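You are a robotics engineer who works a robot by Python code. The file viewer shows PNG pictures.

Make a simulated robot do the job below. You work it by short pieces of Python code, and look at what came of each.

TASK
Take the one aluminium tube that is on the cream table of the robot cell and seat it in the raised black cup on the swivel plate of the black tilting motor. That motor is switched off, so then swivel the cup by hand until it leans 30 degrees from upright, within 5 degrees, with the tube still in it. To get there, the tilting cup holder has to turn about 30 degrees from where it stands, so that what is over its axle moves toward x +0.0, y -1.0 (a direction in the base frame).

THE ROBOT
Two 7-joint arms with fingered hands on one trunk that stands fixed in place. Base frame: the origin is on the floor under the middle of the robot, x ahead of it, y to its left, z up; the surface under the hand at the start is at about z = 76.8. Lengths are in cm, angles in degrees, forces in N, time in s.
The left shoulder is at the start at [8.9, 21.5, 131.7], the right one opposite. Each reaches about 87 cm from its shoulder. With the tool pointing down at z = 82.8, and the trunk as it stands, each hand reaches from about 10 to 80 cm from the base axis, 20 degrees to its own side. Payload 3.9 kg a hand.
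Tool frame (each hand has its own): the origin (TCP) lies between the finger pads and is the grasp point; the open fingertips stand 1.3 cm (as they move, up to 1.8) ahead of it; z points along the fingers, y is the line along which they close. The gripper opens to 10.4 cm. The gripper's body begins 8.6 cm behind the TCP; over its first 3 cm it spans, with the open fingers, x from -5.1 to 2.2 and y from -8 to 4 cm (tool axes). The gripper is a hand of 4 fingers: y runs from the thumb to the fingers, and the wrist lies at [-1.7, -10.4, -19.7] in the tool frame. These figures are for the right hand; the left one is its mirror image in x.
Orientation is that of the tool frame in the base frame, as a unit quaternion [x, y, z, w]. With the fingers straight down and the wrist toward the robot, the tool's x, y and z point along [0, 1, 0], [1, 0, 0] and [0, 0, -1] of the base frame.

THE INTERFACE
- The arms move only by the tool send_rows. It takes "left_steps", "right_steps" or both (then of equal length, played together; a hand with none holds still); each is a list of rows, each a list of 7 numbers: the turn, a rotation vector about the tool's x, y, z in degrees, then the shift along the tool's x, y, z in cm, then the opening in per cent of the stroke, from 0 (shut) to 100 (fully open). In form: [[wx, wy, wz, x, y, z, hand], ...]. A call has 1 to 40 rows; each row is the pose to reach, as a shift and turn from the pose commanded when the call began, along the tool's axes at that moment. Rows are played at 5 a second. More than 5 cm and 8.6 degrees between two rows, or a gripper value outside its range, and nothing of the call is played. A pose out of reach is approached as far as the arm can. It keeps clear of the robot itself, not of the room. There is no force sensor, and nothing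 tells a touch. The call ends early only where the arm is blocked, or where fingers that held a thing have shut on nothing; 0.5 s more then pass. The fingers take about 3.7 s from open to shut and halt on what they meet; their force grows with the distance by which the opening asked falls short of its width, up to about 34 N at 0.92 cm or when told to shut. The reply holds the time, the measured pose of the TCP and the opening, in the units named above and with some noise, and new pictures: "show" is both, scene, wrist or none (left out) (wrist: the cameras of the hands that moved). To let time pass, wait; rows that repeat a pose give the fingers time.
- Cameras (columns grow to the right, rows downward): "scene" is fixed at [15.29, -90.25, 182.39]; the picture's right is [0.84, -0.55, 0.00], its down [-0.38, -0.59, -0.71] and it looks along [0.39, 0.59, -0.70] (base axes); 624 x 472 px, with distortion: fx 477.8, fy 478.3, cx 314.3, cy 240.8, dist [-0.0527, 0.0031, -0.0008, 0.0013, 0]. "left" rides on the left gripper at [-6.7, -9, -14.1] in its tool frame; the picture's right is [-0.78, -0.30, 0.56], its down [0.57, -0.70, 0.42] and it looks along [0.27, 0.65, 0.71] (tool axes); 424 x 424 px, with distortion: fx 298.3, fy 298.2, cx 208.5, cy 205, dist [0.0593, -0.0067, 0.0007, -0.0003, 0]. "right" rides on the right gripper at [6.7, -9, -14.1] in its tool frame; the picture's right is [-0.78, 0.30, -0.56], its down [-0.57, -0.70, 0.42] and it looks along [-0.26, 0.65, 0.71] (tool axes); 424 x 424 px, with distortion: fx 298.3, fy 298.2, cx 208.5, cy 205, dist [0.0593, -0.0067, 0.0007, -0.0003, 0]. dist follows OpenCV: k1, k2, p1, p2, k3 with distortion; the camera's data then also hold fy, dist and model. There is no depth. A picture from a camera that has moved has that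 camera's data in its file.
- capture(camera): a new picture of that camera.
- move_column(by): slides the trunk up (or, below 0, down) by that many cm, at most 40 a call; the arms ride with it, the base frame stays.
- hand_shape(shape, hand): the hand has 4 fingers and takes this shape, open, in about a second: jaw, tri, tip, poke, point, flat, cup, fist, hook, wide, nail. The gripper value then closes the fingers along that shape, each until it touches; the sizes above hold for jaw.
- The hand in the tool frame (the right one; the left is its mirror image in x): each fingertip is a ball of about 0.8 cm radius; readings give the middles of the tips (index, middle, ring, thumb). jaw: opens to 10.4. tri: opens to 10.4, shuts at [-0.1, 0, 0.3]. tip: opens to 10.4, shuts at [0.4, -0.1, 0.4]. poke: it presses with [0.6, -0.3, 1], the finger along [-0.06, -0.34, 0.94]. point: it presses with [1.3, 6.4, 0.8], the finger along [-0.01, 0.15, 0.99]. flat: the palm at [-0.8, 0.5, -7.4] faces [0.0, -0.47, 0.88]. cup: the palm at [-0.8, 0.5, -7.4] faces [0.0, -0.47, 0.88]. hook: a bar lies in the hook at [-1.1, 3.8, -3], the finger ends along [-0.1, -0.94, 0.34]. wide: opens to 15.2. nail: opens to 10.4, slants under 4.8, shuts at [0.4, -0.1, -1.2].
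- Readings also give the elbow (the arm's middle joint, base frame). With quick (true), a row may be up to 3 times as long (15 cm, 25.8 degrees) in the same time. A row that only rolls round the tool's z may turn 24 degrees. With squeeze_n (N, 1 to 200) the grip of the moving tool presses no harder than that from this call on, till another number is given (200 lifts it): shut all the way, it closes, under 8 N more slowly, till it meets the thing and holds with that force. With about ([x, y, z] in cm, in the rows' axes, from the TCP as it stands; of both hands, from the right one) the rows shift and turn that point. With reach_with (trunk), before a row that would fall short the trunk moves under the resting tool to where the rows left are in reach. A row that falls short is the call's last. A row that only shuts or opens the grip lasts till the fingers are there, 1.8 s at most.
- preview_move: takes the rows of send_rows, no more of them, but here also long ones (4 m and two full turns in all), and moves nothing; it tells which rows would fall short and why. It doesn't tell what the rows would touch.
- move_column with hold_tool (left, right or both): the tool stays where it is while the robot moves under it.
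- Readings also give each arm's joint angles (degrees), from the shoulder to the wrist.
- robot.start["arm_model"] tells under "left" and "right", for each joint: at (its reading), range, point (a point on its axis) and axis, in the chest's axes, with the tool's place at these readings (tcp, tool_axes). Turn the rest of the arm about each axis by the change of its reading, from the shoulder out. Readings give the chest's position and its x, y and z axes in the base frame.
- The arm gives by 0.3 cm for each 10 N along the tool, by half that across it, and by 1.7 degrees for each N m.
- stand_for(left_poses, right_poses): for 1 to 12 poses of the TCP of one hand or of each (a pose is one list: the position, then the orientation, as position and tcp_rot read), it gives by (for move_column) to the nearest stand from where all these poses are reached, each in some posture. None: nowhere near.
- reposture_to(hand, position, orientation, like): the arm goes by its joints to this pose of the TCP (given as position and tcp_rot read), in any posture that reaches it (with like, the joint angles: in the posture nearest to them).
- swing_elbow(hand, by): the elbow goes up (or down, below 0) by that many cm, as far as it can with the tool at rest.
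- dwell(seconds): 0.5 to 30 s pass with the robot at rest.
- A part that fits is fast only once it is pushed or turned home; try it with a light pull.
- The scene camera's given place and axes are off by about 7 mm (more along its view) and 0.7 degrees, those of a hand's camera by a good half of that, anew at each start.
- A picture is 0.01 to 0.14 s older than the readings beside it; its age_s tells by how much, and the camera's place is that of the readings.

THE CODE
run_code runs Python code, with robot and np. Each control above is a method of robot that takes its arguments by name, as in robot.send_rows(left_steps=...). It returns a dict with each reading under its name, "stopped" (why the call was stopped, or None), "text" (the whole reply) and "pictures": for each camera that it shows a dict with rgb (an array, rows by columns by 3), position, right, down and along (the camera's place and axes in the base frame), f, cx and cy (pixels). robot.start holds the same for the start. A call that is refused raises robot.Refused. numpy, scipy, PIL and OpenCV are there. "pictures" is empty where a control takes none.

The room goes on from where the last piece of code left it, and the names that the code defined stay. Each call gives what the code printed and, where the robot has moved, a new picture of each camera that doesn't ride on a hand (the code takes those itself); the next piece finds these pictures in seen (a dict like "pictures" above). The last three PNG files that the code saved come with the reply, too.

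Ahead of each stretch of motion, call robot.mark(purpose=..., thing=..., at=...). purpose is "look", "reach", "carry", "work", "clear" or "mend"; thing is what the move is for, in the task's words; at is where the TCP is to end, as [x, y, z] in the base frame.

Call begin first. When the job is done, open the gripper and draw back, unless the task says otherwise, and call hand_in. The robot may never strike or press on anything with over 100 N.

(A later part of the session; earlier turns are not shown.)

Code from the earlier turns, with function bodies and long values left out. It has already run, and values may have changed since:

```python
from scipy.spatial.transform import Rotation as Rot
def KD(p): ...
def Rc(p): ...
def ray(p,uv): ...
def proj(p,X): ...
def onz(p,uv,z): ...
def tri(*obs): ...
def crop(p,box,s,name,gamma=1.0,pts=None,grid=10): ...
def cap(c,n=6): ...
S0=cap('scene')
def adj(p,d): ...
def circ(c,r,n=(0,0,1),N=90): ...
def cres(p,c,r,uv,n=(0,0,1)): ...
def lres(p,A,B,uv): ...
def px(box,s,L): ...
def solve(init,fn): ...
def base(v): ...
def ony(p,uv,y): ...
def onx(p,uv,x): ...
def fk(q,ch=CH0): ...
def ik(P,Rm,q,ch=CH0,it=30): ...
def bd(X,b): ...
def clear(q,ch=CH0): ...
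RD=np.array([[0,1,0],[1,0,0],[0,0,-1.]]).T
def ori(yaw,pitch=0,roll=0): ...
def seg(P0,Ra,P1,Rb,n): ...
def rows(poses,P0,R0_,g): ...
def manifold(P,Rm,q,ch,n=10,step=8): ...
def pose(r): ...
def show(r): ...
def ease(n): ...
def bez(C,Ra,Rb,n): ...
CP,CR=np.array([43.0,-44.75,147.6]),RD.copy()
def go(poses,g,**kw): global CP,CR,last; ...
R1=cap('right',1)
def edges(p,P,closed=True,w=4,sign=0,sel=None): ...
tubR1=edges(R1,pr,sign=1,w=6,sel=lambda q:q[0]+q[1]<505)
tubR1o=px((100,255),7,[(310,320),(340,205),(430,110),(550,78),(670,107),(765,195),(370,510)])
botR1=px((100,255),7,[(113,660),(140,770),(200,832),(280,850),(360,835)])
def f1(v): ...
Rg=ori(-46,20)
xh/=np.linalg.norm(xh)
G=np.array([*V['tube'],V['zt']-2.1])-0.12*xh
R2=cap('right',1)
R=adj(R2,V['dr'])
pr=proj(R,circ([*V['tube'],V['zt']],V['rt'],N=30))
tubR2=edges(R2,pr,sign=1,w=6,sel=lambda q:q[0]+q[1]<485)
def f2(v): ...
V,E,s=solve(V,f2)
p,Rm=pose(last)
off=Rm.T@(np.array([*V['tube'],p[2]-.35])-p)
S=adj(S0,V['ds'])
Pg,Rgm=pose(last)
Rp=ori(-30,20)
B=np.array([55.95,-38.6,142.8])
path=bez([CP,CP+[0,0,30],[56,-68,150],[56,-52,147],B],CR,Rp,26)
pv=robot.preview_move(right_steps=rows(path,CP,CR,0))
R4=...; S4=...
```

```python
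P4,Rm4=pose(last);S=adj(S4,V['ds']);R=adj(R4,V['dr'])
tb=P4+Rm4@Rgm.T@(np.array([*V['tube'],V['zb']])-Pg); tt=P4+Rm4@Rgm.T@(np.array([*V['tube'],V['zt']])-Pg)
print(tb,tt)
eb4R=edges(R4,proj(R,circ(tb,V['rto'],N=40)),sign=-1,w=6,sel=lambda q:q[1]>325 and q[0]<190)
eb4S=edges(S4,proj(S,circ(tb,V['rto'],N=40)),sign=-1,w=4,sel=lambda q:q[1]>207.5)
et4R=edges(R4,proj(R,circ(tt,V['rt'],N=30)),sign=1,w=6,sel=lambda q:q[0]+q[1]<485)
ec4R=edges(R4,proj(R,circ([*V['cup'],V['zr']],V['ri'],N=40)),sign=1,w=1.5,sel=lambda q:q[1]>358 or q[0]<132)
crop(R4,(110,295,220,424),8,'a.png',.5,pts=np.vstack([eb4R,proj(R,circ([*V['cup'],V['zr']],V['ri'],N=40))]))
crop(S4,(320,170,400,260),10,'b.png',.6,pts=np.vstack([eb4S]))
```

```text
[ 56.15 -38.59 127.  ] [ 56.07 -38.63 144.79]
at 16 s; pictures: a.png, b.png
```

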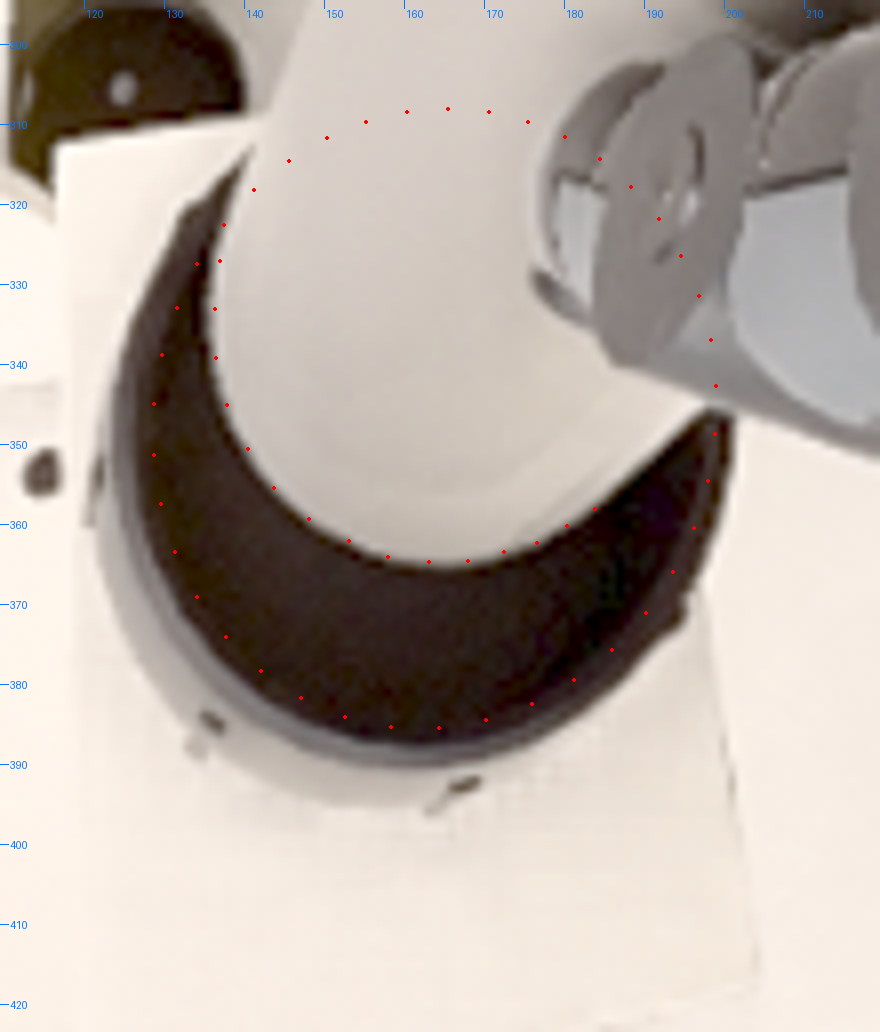

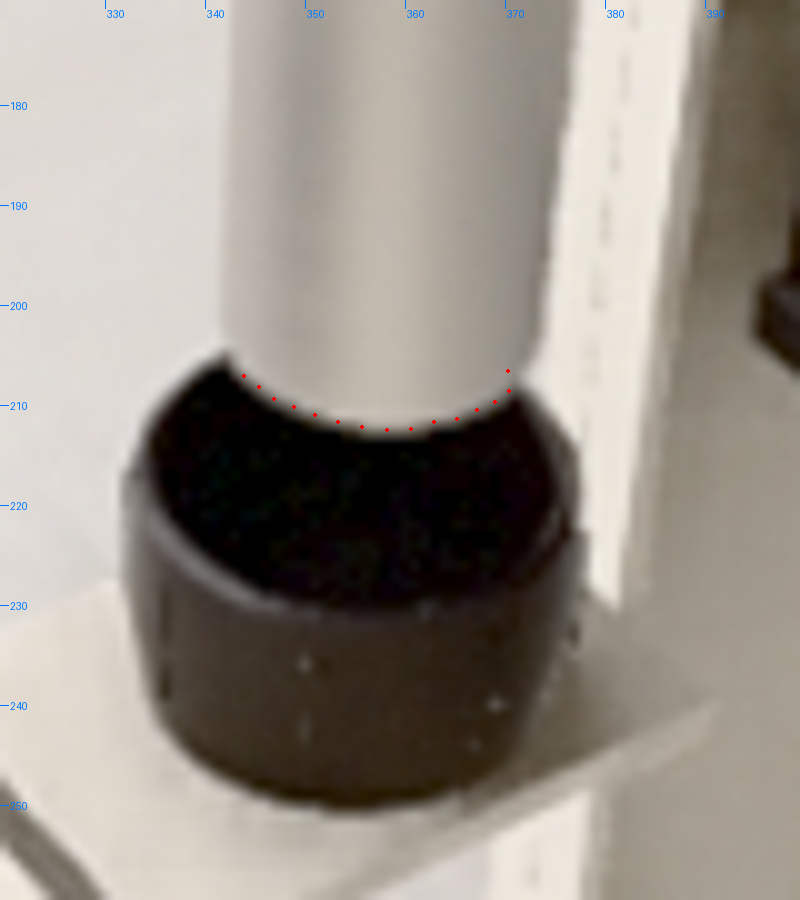

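```python
ec4R=px((110,295),8,[(140,370),(135,460),(150,560),(200,655),(290,722),(400,745),(510,727),(600,668)])
eo4R=px((110,295),8,[(410,768),(520,745),(600,697),(722,520),(735,440),(113,450)])
def f4(v):
    o=f2(v);S=adj(S0,v['ds']);R=adj(adj(R4,v['dr']),v['d4']);c=[*v['cup'],v['zr']];cy=c[1]
    o+=[v['d4']/[.1,.1,.1,.04,.04,.04],cres(R,c,v['ri'],ec4R)/.7,cres(R,c,v['ro'],eo4R)/.7]
    n=v['tt']-v['tb']
    o+=[cres(R,v['tb'],v['rto'],eb4R,n)/.7,cres(S,v['tb'],v['rto'],eb4S[eb4S[:,1]>207.2],n)/.7,cres(R,v['tt'],v['rt'],et4R,n)/1,[(np.linalg.norm(n)-v['zt']+v['zb'])/.05]]
    o+=[proj(R,[[v['plx1'],cy+v['plw'],v['plz']],[v['plx'],cy-v['plw'],v['plz']]])-px((110,295),8,[(55,143),(760,985)])]
    return o
V.update(d4=np.zeros(6),tb=tb,tt=tt)
V,E,s=solve(V,f4)
for k in V: print(k,np.round(V[k],2),np.round(E[k],2))
print(s.cost,len(s.fun),s.fun[-75:])
```

```text
ds [-0.25  0.73  0.07 -0.65  0.23  0.02] [0.18 0.27 0.13 0.34 0.25 0.25]
dr [ 0.3   0.29  0.06 -0.3  -0.06 -0.21] [0.09 0.12 0.17 0.12 0.09 0.16]
cup [ 55.96 -38.22] [0.12 0.09]
zr 123.66 0.11
ri 3.76 0.02
ro 4.11 0.03
zf 119.03 0.27
rf 3.59 0.13
zs 119.31 0.25
tube [ 58.67 -65.3 ] [0.11 0.1 ]
zt 94.62 0.13
rt 2.68 0.02
rto 2.96 0.03
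zb 76.75 0.16
plx 49.05 0.13
plx1 61.61 0.18
plw 4.47 0.06
plz 118.55 0.18
bolt [ 35.48 -58.8 ] [0.19 0.19]
up+- [ 47.07 -43.16 120.27] [0.24 0.19 0.44]
up++ [ 46.89 -33.32 120.47] [0.27 0.22 0.53]
cup2 [ 82.92 -69.91 102.83] [0.41 0.23 0.29]
yel0 [ 80.6  -46.29 147.12] [0.45 0.21 0.24]
d4 [-0.06 -0.11  0.03  0.03 -0.01  0.02] [0.08 0.1  0.1  0.04 0.04 0.04]
tb [ 56.52 -38.14 127.05] [0.12 0.1  0.11]
tt [ 56.26 -38.48 144.92] [0.15 0.1  0.14]
65.91756028252088 247 [-0.15 -0.21 -0.05  0.22  0.79  1.56 -0.59 -1.11  0.27  0.67 -0.23  0.41
  0.71  0.23  1.07  1.78  1.2   0.42  0.86  0.63 -1.63 -1.26 -0.85  0.86
  0.78 -1.02 -0.24 -0.62 -0.09 -0.35  0.18 -0.6  -0.59 -0.05  0.15  0.18
  0.44  0.36 -0.14  0.27 -0.14  0.19  0.33 -0.01 -0.1   0.06  0.19  0.32
  0.29 -0.34 -0.   -0.27 -0.16 -0.4   0.37  0.15  0.14 -0.17 -0.28 -0.45
  1.96 -1.1  -1.66  1.08  0.49  0.35 -0.16 -0.24 -0.11  0.01  0.07  0.18
  0.05 -0.31  0.41]
at 16 s; pictures: none, as the robot has not moved
```

```python
n=V['tt']-V['tb'];n/=np.linalg.norm(n);dR=Rot.from_rotvec(np.cross(n,[0,0,1])).as_matrix()
Rn=dR@CR;o=dR@(CP-V['tb']);cx,cy=V['cup']
W=lambda y,z:(np.array([cx,cy+y,z])+o,Rn)
path=seg(CP,CR,*W(-.05,124.8),3)+[W(-.1,123.6),W(-.15,122.4),W(-.25,121.3),W(-.33,120.3),W(-.38,119.6),W(-.38,119.15),W(-.38,118.9)]
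print(path[-1][0])
go(path,0)
S5=cap('scene',1);R5=cap('right',1);P5,Rm5=pose(last)
tb=P5+Rm5@Rm4.T@(V['tb']-P4);tt=P5+Rm5@Rm4.T@(V['tt']-P4);print(tb,tt)
X=np.vstack([circ(tb,V['rto'],N=30),circ(tt,V['rt'],N=30)])
crop(R5,(100,150,350,424),4,'a.png',.6,grid=50,pts=proj(adj(R5,V['dr']),X));crop(S5,(290,110,430,280),6,'b.png',.7,pts=proj(adj(S5,V['ds']),X))
et5R=edges(R5,proj(adj(R5,V['dr']),circ(tt,V['rt'],N=30)),sign=1,w=6,sel=lambda q:q[0]+q[1]<485);print(cres(adj(R5,V['dr']),tt,V['rt'],et5R))
```

```text
[ 55.63 -38.76 134.66]
None {'time_s': 18.2, 'right_position': [55.64, -38.67, 134.87], 'right_tcp_rot': [0.855, 0.492, 0.141, -0.081], 'right_opening': 4.62, 'right_shape': 'tri', 'right_fingertips': [[0.97, 3.32, 0.4], [-1.1, 3.13, 0.41], [-3.01, -0.46, -6.39], [0.14, -3.37, 0.35]], 'right_joint angles': [47.4, 106.5, -20.3, 112.4, 92.0, -74.3, 67.2], 'right_elbow': [11.44, -49.6, 139.07], "right joints allow a turn about the tool's z of": [120.0, -130.0], 'chest position': [0.03, 0.04, 129.1]}
clear ('press', np.float64(20.8))
err [0.01 0.09 0.21] [-0.03 -0.23 -0.16]
[ 55.86 -38.35 119.24] [ 55.8  -38.32 137.11]
[ 0.6  0.5  0.4  0.5  0.2  0.2  3.2  3.4 -1.   1.6  1.   0.6  0.1 -0.3
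 -0.7 -1.  -0.9 -0.8]
at 18 s; pictures: scene, a.png, b.png
```

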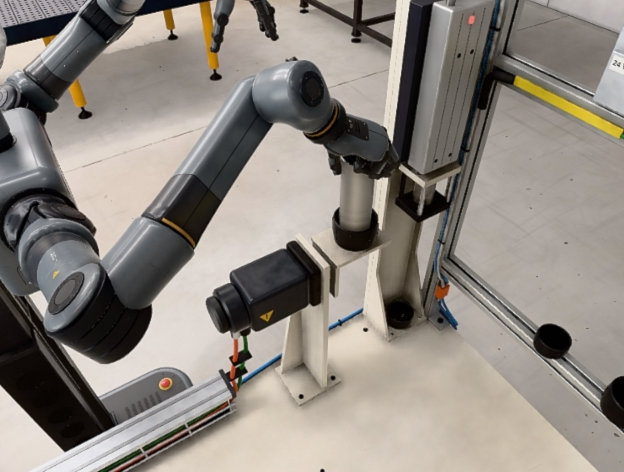

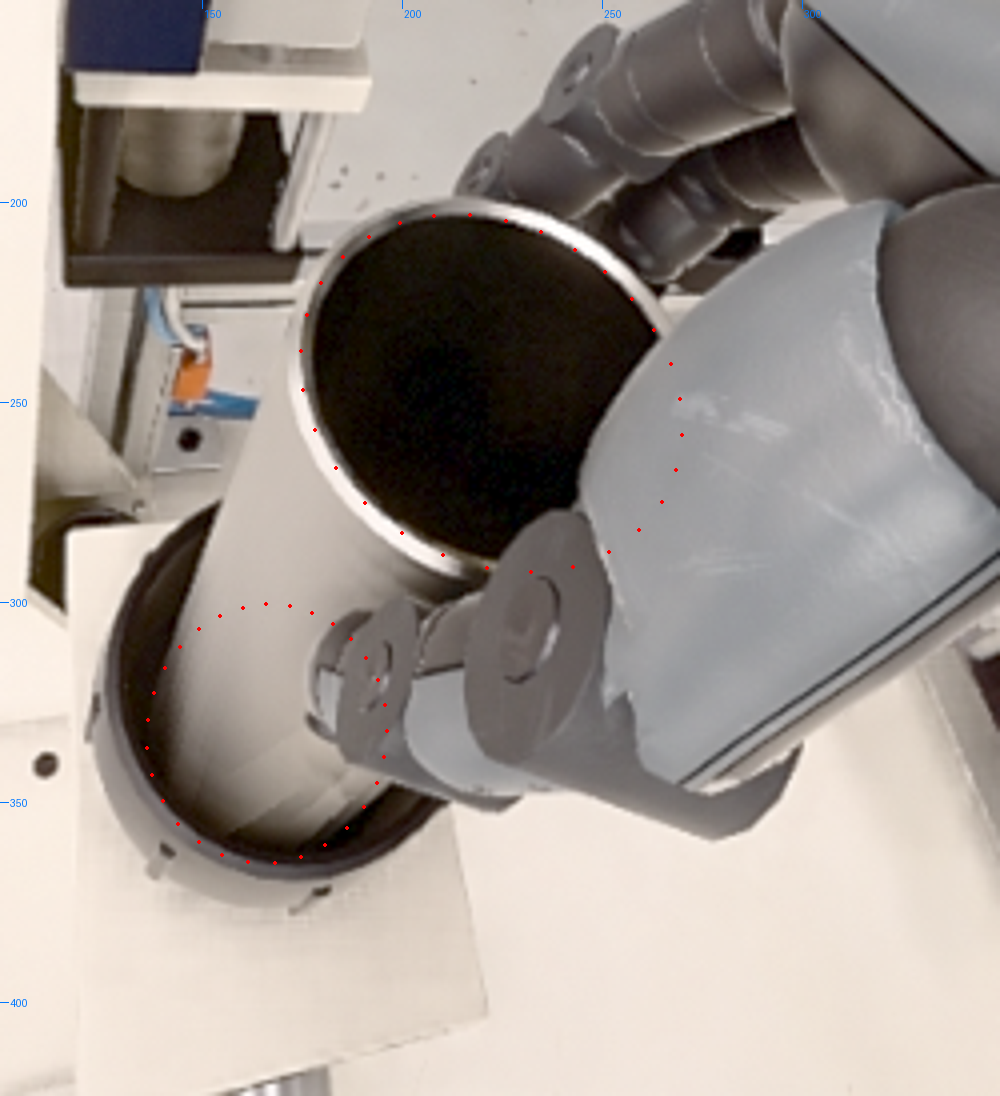

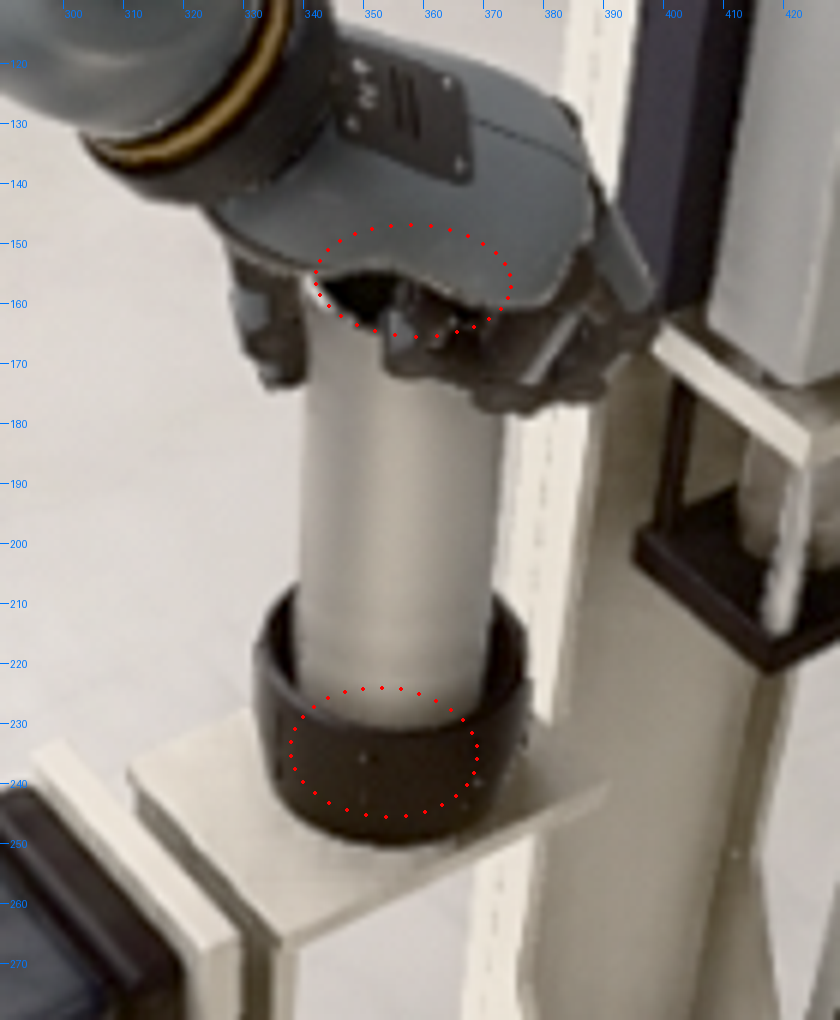

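```python
def sil(p,a,b,r):
    n=np.cross(b-a,a-p['position']);n/=np.linalg.norm(n); return [(a+s*r*n,b+s*r*n) for s in(1,-1)]
S=adj(S5,V['ds']);R=adj(R5,V['dr'])
def siledges(p,a,b,rg,w=4,sign=(0,0)):
    out=[]
    for (A,B),(t0,t1),sg in zip(sil(p,a,b,V['rto']),rg,sign):
        out.append(edges(p,proj(p,np.linspace(A+(B-A)*t0,A+(B-A)*t1,8)),closed=False,w=w,sign=sg))
    return out
eS=siledges(S,tb,tt,[(.2,.3),(.2,.3)]);eR=siledges(R,tb,tt,[(.05,.15),(.18,.35)])
print(eS,eR)
crop(R5,(110,250,230,390),7,'a.png',.6,grid=10,pts=np.vstack(eR+[proj(R,circ([cx,cy,V['zr']],V['ro'],N=40))]));crop(S5,(320,170,400,260),10,'b.png',.7,pts=np.vstack(eS))
LP,LR=np.array(last['left_position']),Rot.from_quat(last['left_tcp_rot']).as_matrix();print(LP,LR)
AXL=np.array([cx,cy,115.3]);TIP=np.array([-1.3,6.3,0.0])
def lpose(th,gap,yaw=-80,pit=22,k=.8):
    Rx=Rot.from_euler('x',th,degrees=True).as_matrix()
    Rm=Rot.from_euler('x',k*th,degrees=True).as_matrix()@ori(yaw,0,-(90-pit))
    c=AXL+Rx@np.array([0,4.15+.8+gap,122.0-AXL[2]]); return c-Rm@TIP,Rm
print(lpose(0,3))
lp=seg(LP,LR,*lpose(0,3),16)+[lpose(t,0) for t in range(0,36,3)]
print(robot.preview_move(left_steps=rows(lp,LP,LR,100))['text'])
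```

```text
[array([[339.18, 219.75],
       [339.12, 218.72],
       [338.85, 217.68],
       [338.68, 216.64],
       [338.51, 215.6 ],
       [338.55, 214.55],
       [338.58, 213.51],
       [338.61, 212.46]]), array([[369.92, 221.59],
       [370.31, 220.59],
       [370.41, 219.55],
       [370.51, 218.52],
       [370.61, 217.48],
       [370.61, 216.43],
       [370.71, 215.38],
       [370.8 , 214.33]])] [array([[142.74, 309.88],
       [143.23, 309.11],
       [143.43, 308.24],
       [143.74, 307.38],
       [144.05, 306.52],
       [144.27, 305.61],
       [144.5 , 304.68],
       [144.73, 303.75]]), array([[197.91, 338.68],
       [199.78, 338.16],
       [202.15, 338.13],
       [201.75, 335.07],
       [203.79, 334.54],
       [204.55, 332.59],
       [208.02, 333.45],
       [208.11, 330.62]])]
[ 52.22  -5.88 146.11] [[ 0.  1. -0.]
 [ 1.  0.  0.]
 [ 0. -0. -1.]]
(array([ 56.83, -27.72, 116.16]), array([[ 0.98,  0.07,  0.16],
       [ 0.17, -0.37, -0.91],
       [ 0.  ,  0.93, -0.37]]))
every row is in reach
left fingertips at the last pose, as now bent (base frame): [[56.0, -37.5, 123.1], [58.3, -37.3, 123.3], [60.6, -36.6, 123.8], [56.4, -28.3, 115.4]]
at 18 s; pictures: scene, a.png, b.png
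```

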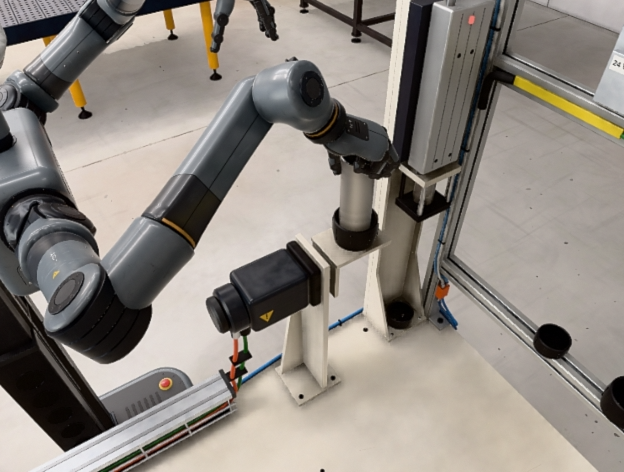

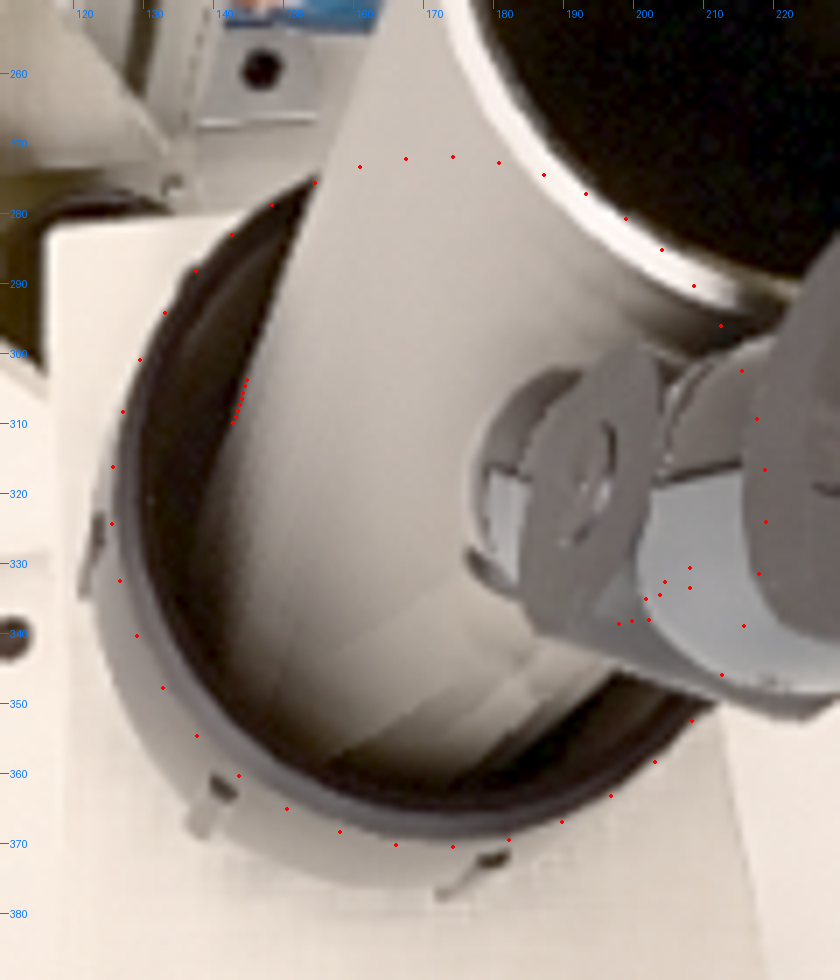

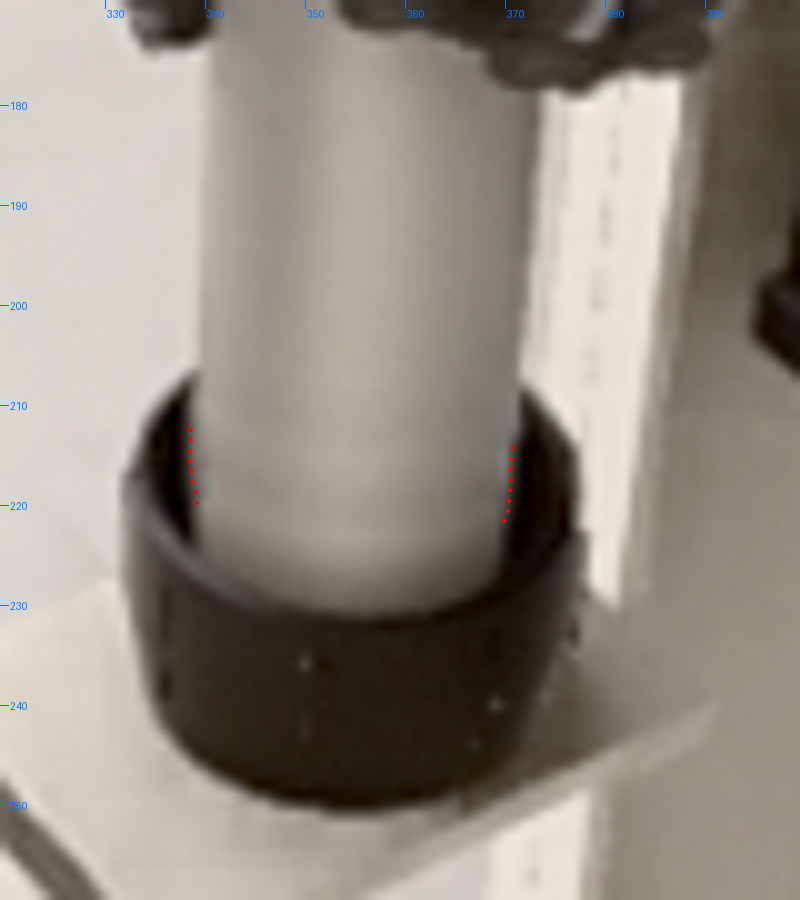

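```python
go([(CP+[.05,-.2,-.05],CR),(CP+[.1,-.38,-.1],CR)],0)
robot.mark(purpose='clear',thing='aluminium tube',at=[47,-45,146])
go([(CP,CR)],80)
S6=cap('scene',1);R6=cap('right',1)
crop(R6,(100,150,350,424),4,'a.png',.6,grid=50);crop(S6,(290,110,430,280),6,'b.png',.7)
```

```text
None {'time_s': 18.9, 'right_position': [55.69, -39.0, 134.75], 'right_tcp_rot': [0.856, 0.491, 0.14, -0.083], 'right_opening': 4.62, 'right_shape': 'tri', 'right_fingertips': [[0.97, 3.32, 0.4], [-1.1, 3.13, 0.41], [-3.01, -0.46, -6.39], [0.07, -3.42, 0.29]], 'right_joint angles': [47.3, 106.5, -20.3, 111.6, 92.3, -74.2, 66.5], 'right_elbow': [11.44, -49.6, 139.07], "right joints allow a turn about the tool's z of": [120.0, -130.0], 'chest position': [-0.08, 0.09, 128.9]}
clear ('press', np.float64(20.8))
err [-0.04  0.14  0.19] [ 0.12  0.01 -0.28]
None {'time_s': 20.3, 'right_position': [55.75, -39.16, 134.52], 'right_tcp_rot': [0.855, 0.492, 0.14, -0.082], 'right_opening': 8.32, 'right_shape': 'tri', 'right_fingertips': [[1.11, 4.91, 0.35], [-1.06, 4.91, 0.39], [-2.98, -0.73, -5.53], [-0.03, -5.08, 0.29]], 'right_joint angles': [46.9, 106.8, -20.5, 111.8, 92.3, -73.6, 66.5], 'right_elbow': [11.3, -49.12, 139.06], "right joints allow a turn about the tool's z of": [120.0, -130.0], 'chest position': [0.13, -0.04, 128.89]}
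clear ('press', np.float64(20.6))
err [ 0.02 -0.02 -0.04] [ 0.01 -0.07 -0.14]
at 20 s; pictures: scene, a.png, b.png
```

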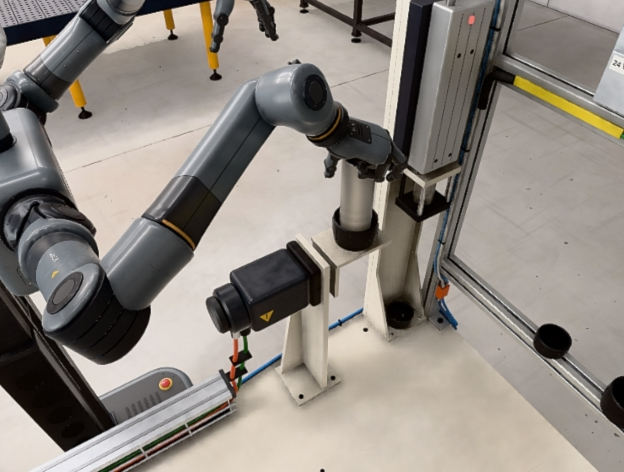

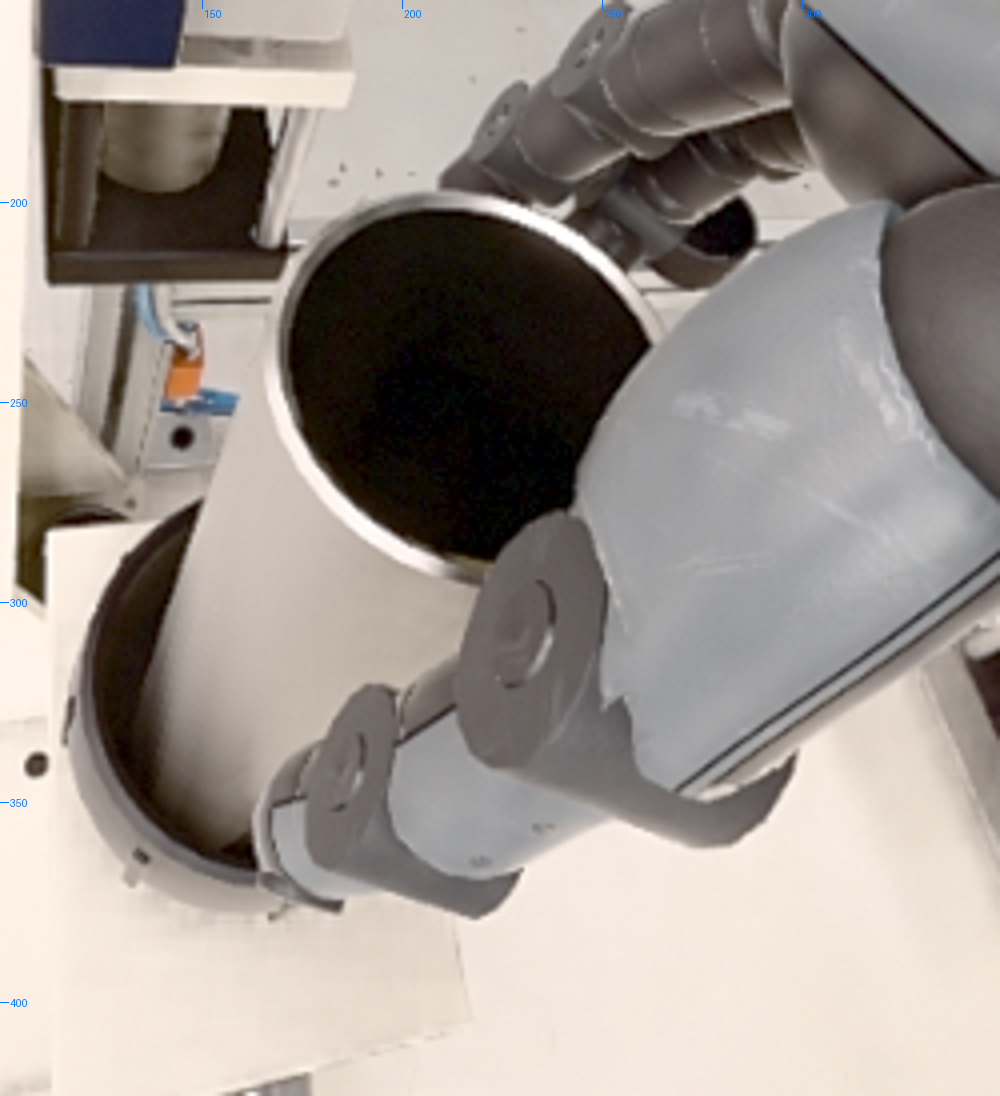

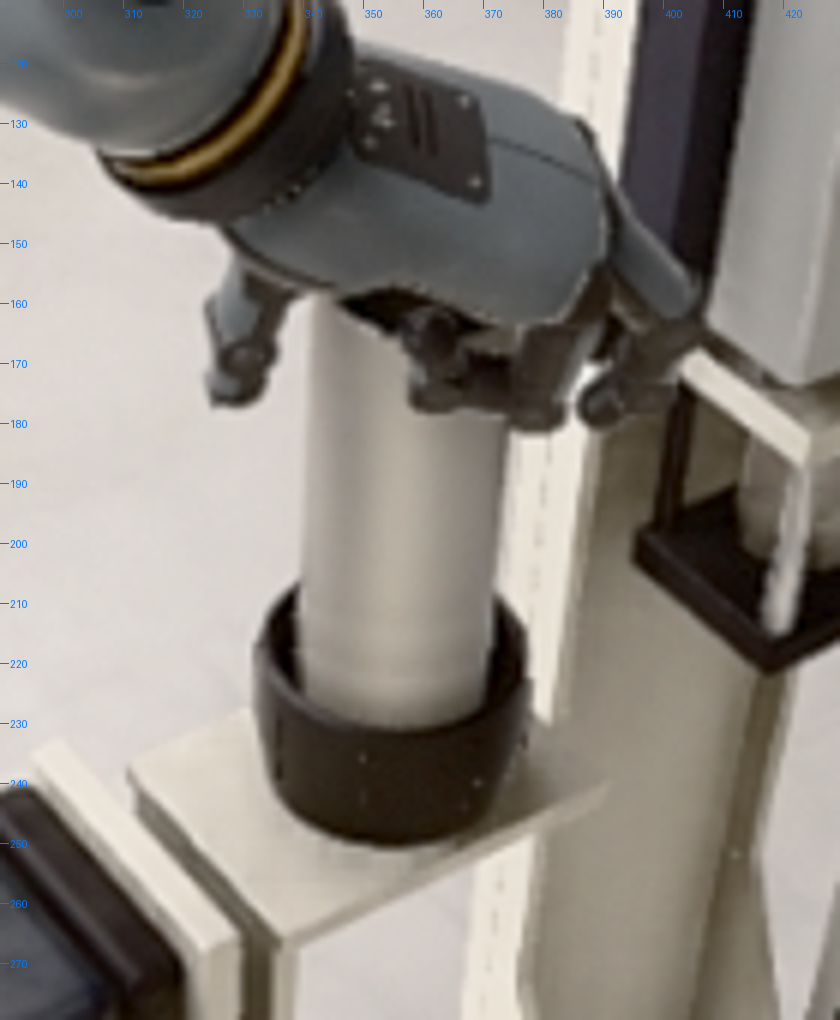

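```python
def camat(P,Rm):
    q=dict(R4);q['position']=P+Rm@Rm4.T@(R4['position']-P4)
    for k in('right','down','along'):q[k]=Rm@Rm4.T@R4[k]
    return adj(q,V['dr'])
H=np.array([45,-46,145.]);RH=ori(-10,0)
rot=lambda X,th:(np.array(X)-AXL)@Rot.from_euler('x',th,degrees=True).as_matrix().T+AXL
K3=[[cx,cy,123.7],[cx,cy,137],[49,cy-4.5,118.5],[49,cy+4.5,118.5]]
print(proj(camat(H,RH),K3),proj(camat(H,RH),rot(K3,30)))
def lp_(r): return np.array(r['left_position'],float),Rot.from_quat(r['left_tcp_rot']).as_matrix()
def lshow(r):
    print(r['stopped'],{k:v for k,v in r.items() if k.startswith('left')});p,Rm=lp_(r)
    print('lerr',p-LP,np.degrees(Rot.from_matrix(Rm@LR.T).as_rotvec()),'tips',p+np.array(r['left_fingertips'])@Rm.T)
LP,LR=np.array([52.14,-5.75,146.15]),RD.copy()
E1,ER=lpose(0,2.5)
lpath=bez([LP,[54,-12,126],E1],LR,ER,20)
rpath=bez([CP,CP+[0,0,9],CP+[0,0,11],H],CR,RH,11);rpath+=[rpath[-1]]*9
pv=robot.preview_move(left_steps=rows(lpath,LP,LR,100),right_steps=rows(rpath,CP,CR,100));print(pv['text'])
print(np.array([p for p,_ in rpath[:11]]))
if 'every row is in reach' in pv['text']:
    robot.mark(purpose='reach',thing='black cup',at=[float(a) for a in E1])
    r=robot.hand_shape(shape='point',hand='left');lshow(r)
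    go(rpath,100,left_steps=rows(lpath,LP,LR,100));LP,LR=lpath[-1];lshow(last)
    S7=cap('scene',1);R7=cap('right',1);L7=cap('left',1);r7=last
    crop(R7,(0,0,424,424),2,'a.png',.8,grid=50);crop(L7,(0,0,424,424),2,'b.png',.8,grid=50)
```

```text
[[ 79.2  207.62]
 [115.82 146.8 ]
 [ 80.59 284.52]
 [  1.64 258.33]] [[109.03 225.27]
 [198.19 211.52]
 [ 82.77 291.78]
 [ 24.69 260.65]]
every row is in reach
left fingertips at the last pose, as now bent (base frame): [[56.1, -30.9, 121.4], [58.3, -30.6, 121.5], [60.6, -29.8, 121.6], [56.4, -26.1, 110.5]]
right fingertips at the last pose, as now bent (base frame): [[50.1, -45.8, 144.5], [49.7, -48.0, 144.5], [43.8, -48.9, 150.4], [40.0, -45.2, 144.6]]
[[ 55.73 -39.15 135.34]
 [ 55.72 -39.15 136.73]
 [ 55.67 -39.18 138.64]
 [ 55.43 -39.34 140.95]
 [ 54.48 -39.94 143.25]
 [ 52.54 -41.18 144.54]
 [ 50.4  -42.55 144.98]
 [ 48.44 -43.8  145.08]
 [ 46.83 -44.83 145.07]
 [ 45.66 -45.58 145.03]
 [ 45.   -46.   145.  ]]
None {'left_position': [52.06, -5.71, 145.96], 'left_tcp_rot': [0.707, 0.707, -0.001, -0.001], 'left_opening': 0.01, 'left_shape': 'point', 'left_fingertips': [[-1.19, 6.05, 0.2], [1.1, -0.76, -5.36], [3.04, -1.07, -5.49], [-2.1, 3.17, -2.56]], 'left_joint angles': [113.2, 35.3, -51.2, 87.9, 79.0, -110.2, 73.3], 'left_elbow': [34.22, 24.38, 145.93]}
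lerr [-0.08  0.04 -0.19] [0.   0.16 0.  ] tips [[ 58.11  -6.9  145.74]
 [ 51.32  -4.61 151.32]
 [ 51.01  -2.67 151.45]
 [ 55.24  -7.81 148.51]]
None {'time_s': 26.3, 'right_position': [44.95, -46.12, 144.98], 'right_tcp_rot': [0.767, 0.641, -0.001, -0.001], 'right_opening': 9.58, 'right_shape': 'tri', 'right_fingertips': [[1.21, 5.76, 0.31], [-1.09, 5.99, 0.39], [-2.99, -0.64, -5.34], [0.07, -6.0, 0.12]], 'right_joint angles': [58.8, 116.1, -17.9, 100.6, 106.6, -91.9, 26.5], 'right_elbow': [7.1, -48.27, 142.48], "right joints allow a turn about the tool's z of": [40.0, -70.0], 'chest position': [0.13, -0.05, 128.87]}
clear ('rear', np.float64(22.9))
err [-0.05 -0.12 -0.02] [ 0.01  0.16 -0.23]
None {'left_position': [56.72, -28.33, 115.92], 'left_tcp_rot': [0.824, 0.071, 0.049, 0.56], 'left_opening': 0.01, 'left_shape': 'point', 'left_fingertips': [[-1.24, 5.9, 0.33], [1.09, -0.71, -5.61], [3.08, -0.95, -6.09], [-1.93, 3.04, -2.69]], 'left_joint angles': [52.2, 8.1, -58.3, 66.7, -0.3, 26.9, 50.9], 'left_elbow': [31.98, 19.79, 112.27], "left joints allow a turn about the tool's z of": [270.0, -50.0]}
lerr [-0.11 -0.11 -0.24] [-0.39 -0.14 -0.1 ] tips [[ 55.92 -30.99 121.28]
 [ 56.85 -22.75 117.33]
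 [ 58.72 -21.88 117.28]
 [ 54.58 -27.3  119.73]]
at 27 s; pictures: scene, a.png, b.png
```

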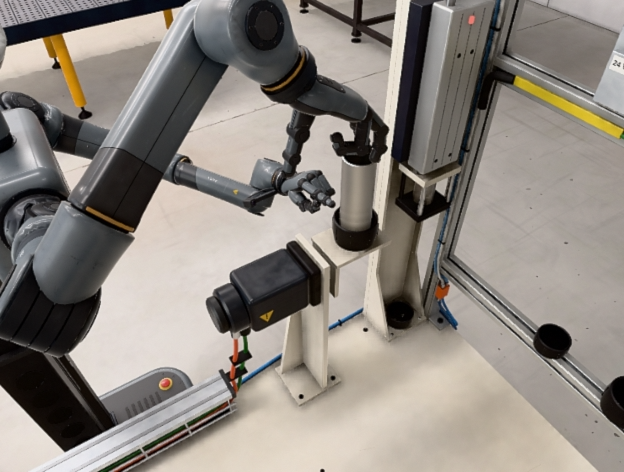

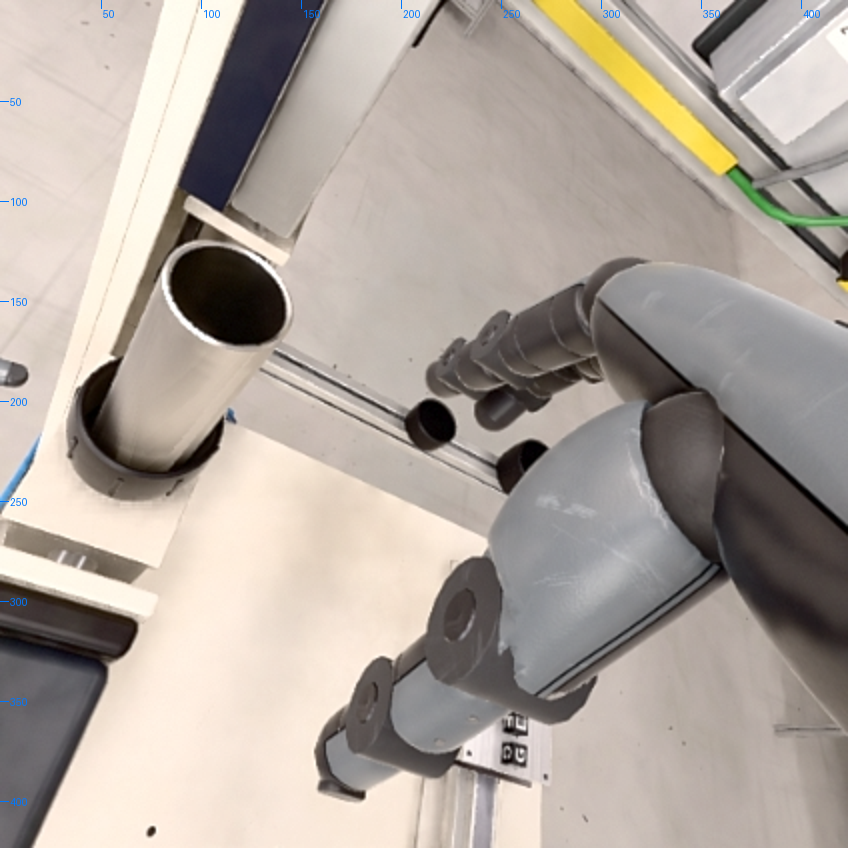

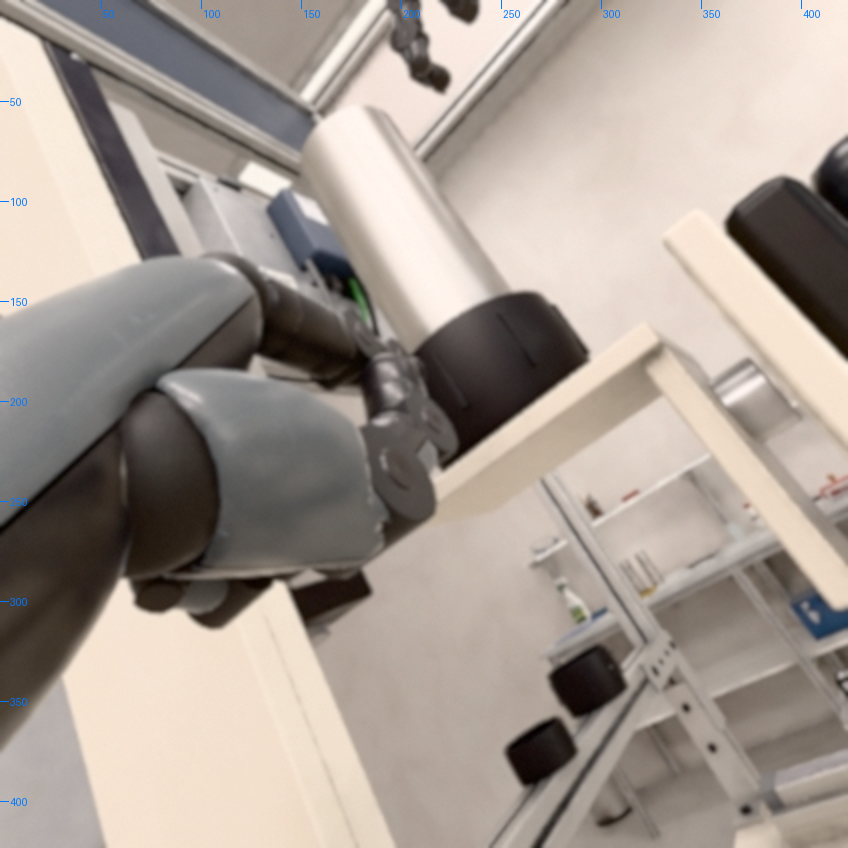

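```python
S=adj(S7,V['ds']);R=adj(R7,V['dr'])
p,Rm=lp_(r7);tip=p+Rm@np.array(r7['left_fingertips'][0])
pw,pz,x0,x1=V['plw'],V['plz'],V['plx'],V['plx1']
def model():
    return np.vstack([circ([cx,cy,V['zr']],V['ro'],N=24),[[x,cy+s*pw,pz] for x in np.linspace(x0,x1,6) for s in(1,-1)]])
X=np.vstack([model(),circ([55.95,-38.45,137],V['rt'],N=24),circ([48,cy,115.3],1,(1,0,0),12),[tip],[V['up++']]])
crop(R7,(0,110,170,320),5,'a.png',.7,pts=proj(R,X));crop(S7,(280,140,410,290),7,'b.png',.7,pts=proj(S,X));crop(L7,(140,40,424,324),4,'c.png',.8,grid=20,pts=proj(L7,X))
print(tri((S,(331.5,204.5)),(R,(7,186.5))),tip)
```

```text
(array([ 55.93, -30.69, 121.27]), [np.float64(0.01), np.float64(0.01)]) [ 55.92 -30.99 121.28]
at 27 s; pictures: a.png, b.png, c.png
```

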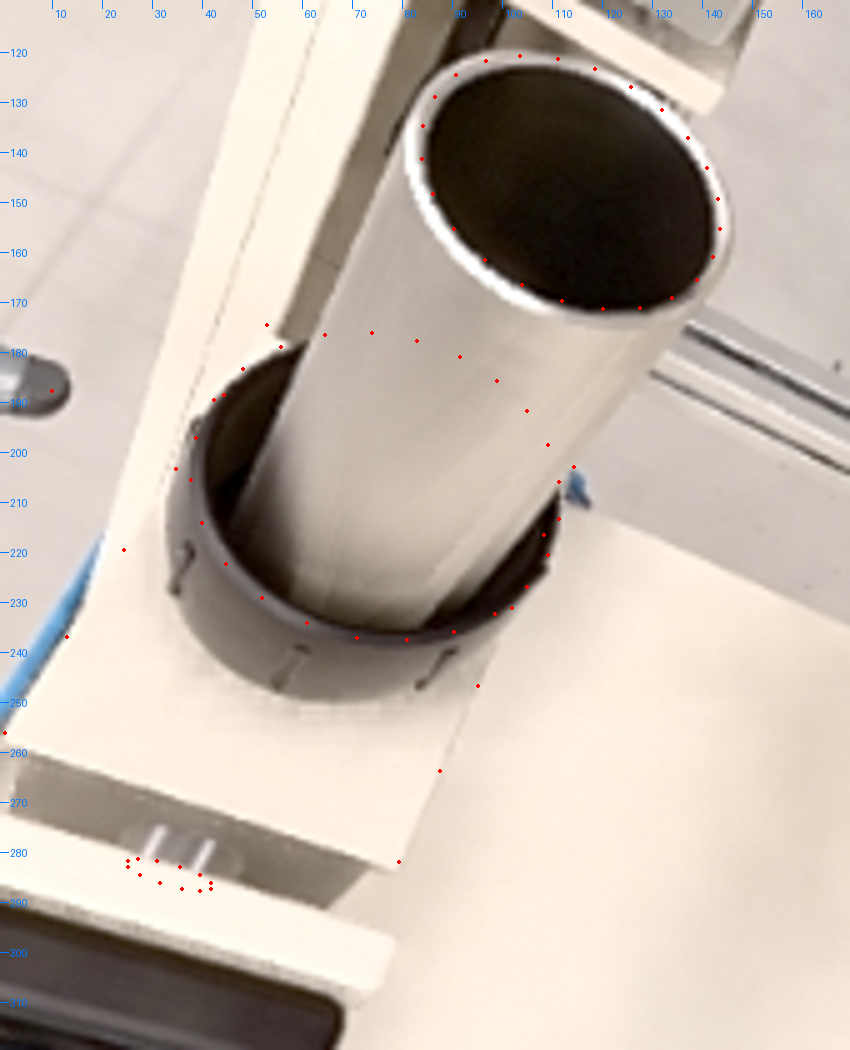

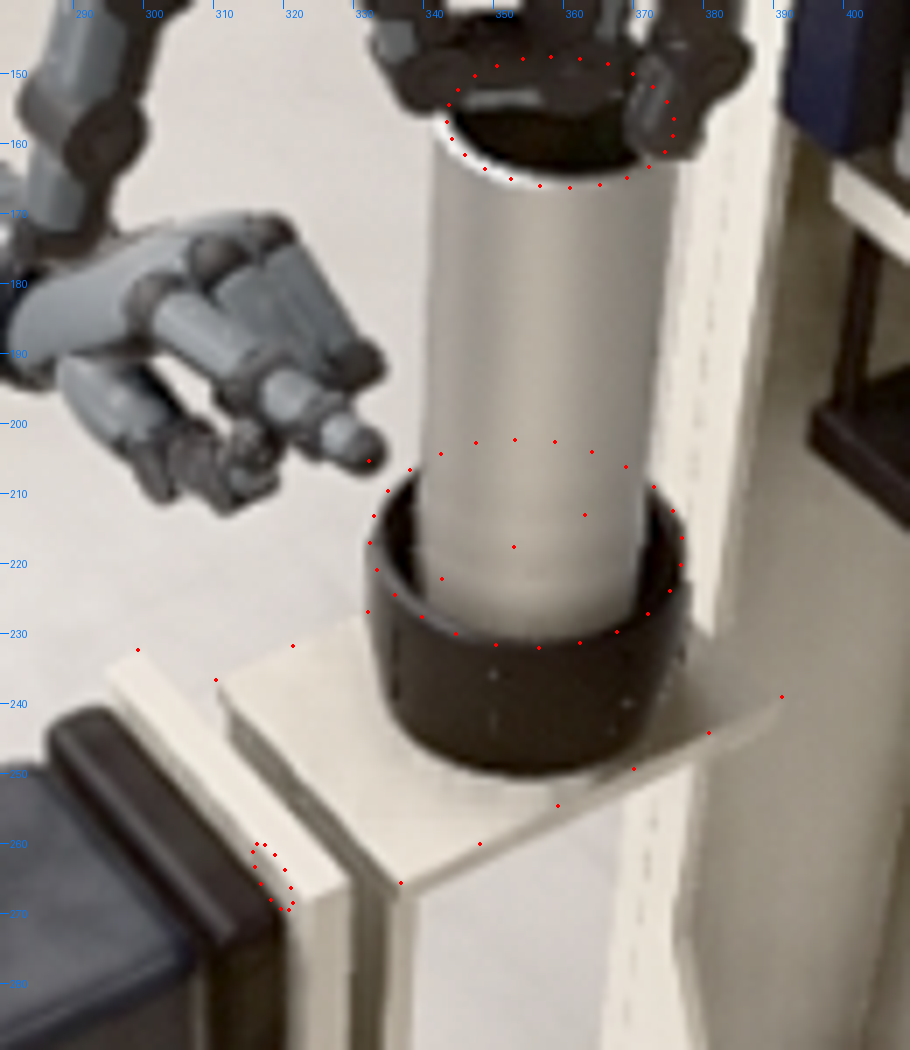

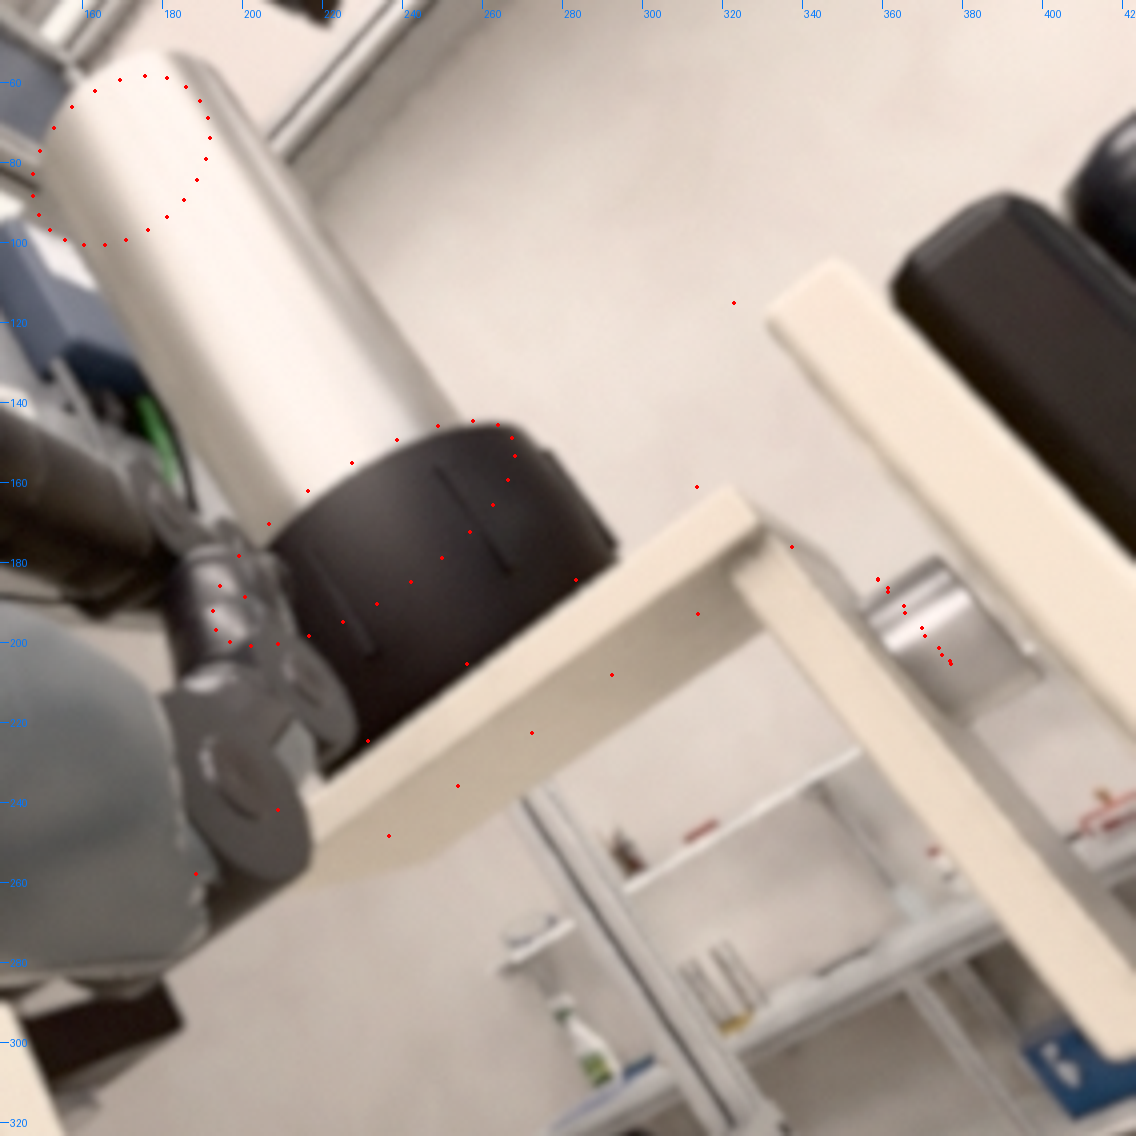

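```python
AXL=np.array([cx,cy,115.2]);TIP=np.array([-1.24,5.9,0.33])
def lpose(th,gap,yaw=-80,pit=22,k=.8):
    Rx=Rot.from_euler('x',th,degrees=True).as_matrix()
    Rm=Rot.from_euler('x',k*th,degrees=True).as_matrix()@ori(yaw,0,-(90-pit))
    c=AXL+Rx@np.array([0,4.15+.6+gap,122.1-AXL[2]]); return c-Rm@TIP+[.05,.05,.2],Rm
def lgo(path):
    global LP,LR,last
    last=robot.send_rows(left_steps=rows(path,LP,LR,100));LP,LR=path[-1];lshow(last)
    if last['stopped']:print(last['text'])
path=[lpose(0,g) for g in(2.0,1.3,.7,.25)]+[lpose(29*s,0) for s in ease(18)]
robot.mark(purpose='work',thing='black cup',at=[float(a) for a in path[-1][0]])
lgo(path)
S8=cap('scene',1);R8=cap('right',1);L8=cap('left',1);r8=last
X=rot(np.vstack([model(),circ([55.95,-38.45,137],V['rt'],N=24)]),29)
crop(R8,(0,150,280,320),4,'a.png',.7,pts=proj(adj(R8,V['dr']),X));crop(S8,(290,140,450,300),6,'b.png',.7,pts=proj(S,X));crop(L8,(140,60,424,344),4,'c.png',.8,grid=20,pts=proj(L8,X))
```

```text
None {'left_position': [56.87, -32.75, 119.78], 'left_tcp_rot': [0.922, 0.062, 0.062, 0.378], 'left_opening': 0.01, 'left_shape': 'point', 'left_fingertips': [[-1.29, 6.84, -0.27], [1.09, -0.71, -5.61], [3.08, -0.95, -6.09], [-1.93, 3.04, -2.69]], 'left_joint angles': [82.6, 15.1, -80.3, 66.4, 3.2, 13.1, 76.6], 'left_elbow': [37.73, 19.09, 126.29], "left joints allow a turn about the tool's z of": [40.0, -130.0]}
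lerr [ 0.07  0.03 -0.1 ] [0.2  0.09 0.1 ] tips [[ 56.02 -37.61 124.7 ]
 [ 56.99 -28.21 123.32]
 [ 58.86 -27.39 123.62]
 [ 54.74 -33.36 123.69]]
at 32 s; pictures: scene, a.png, b.png, c.png
```

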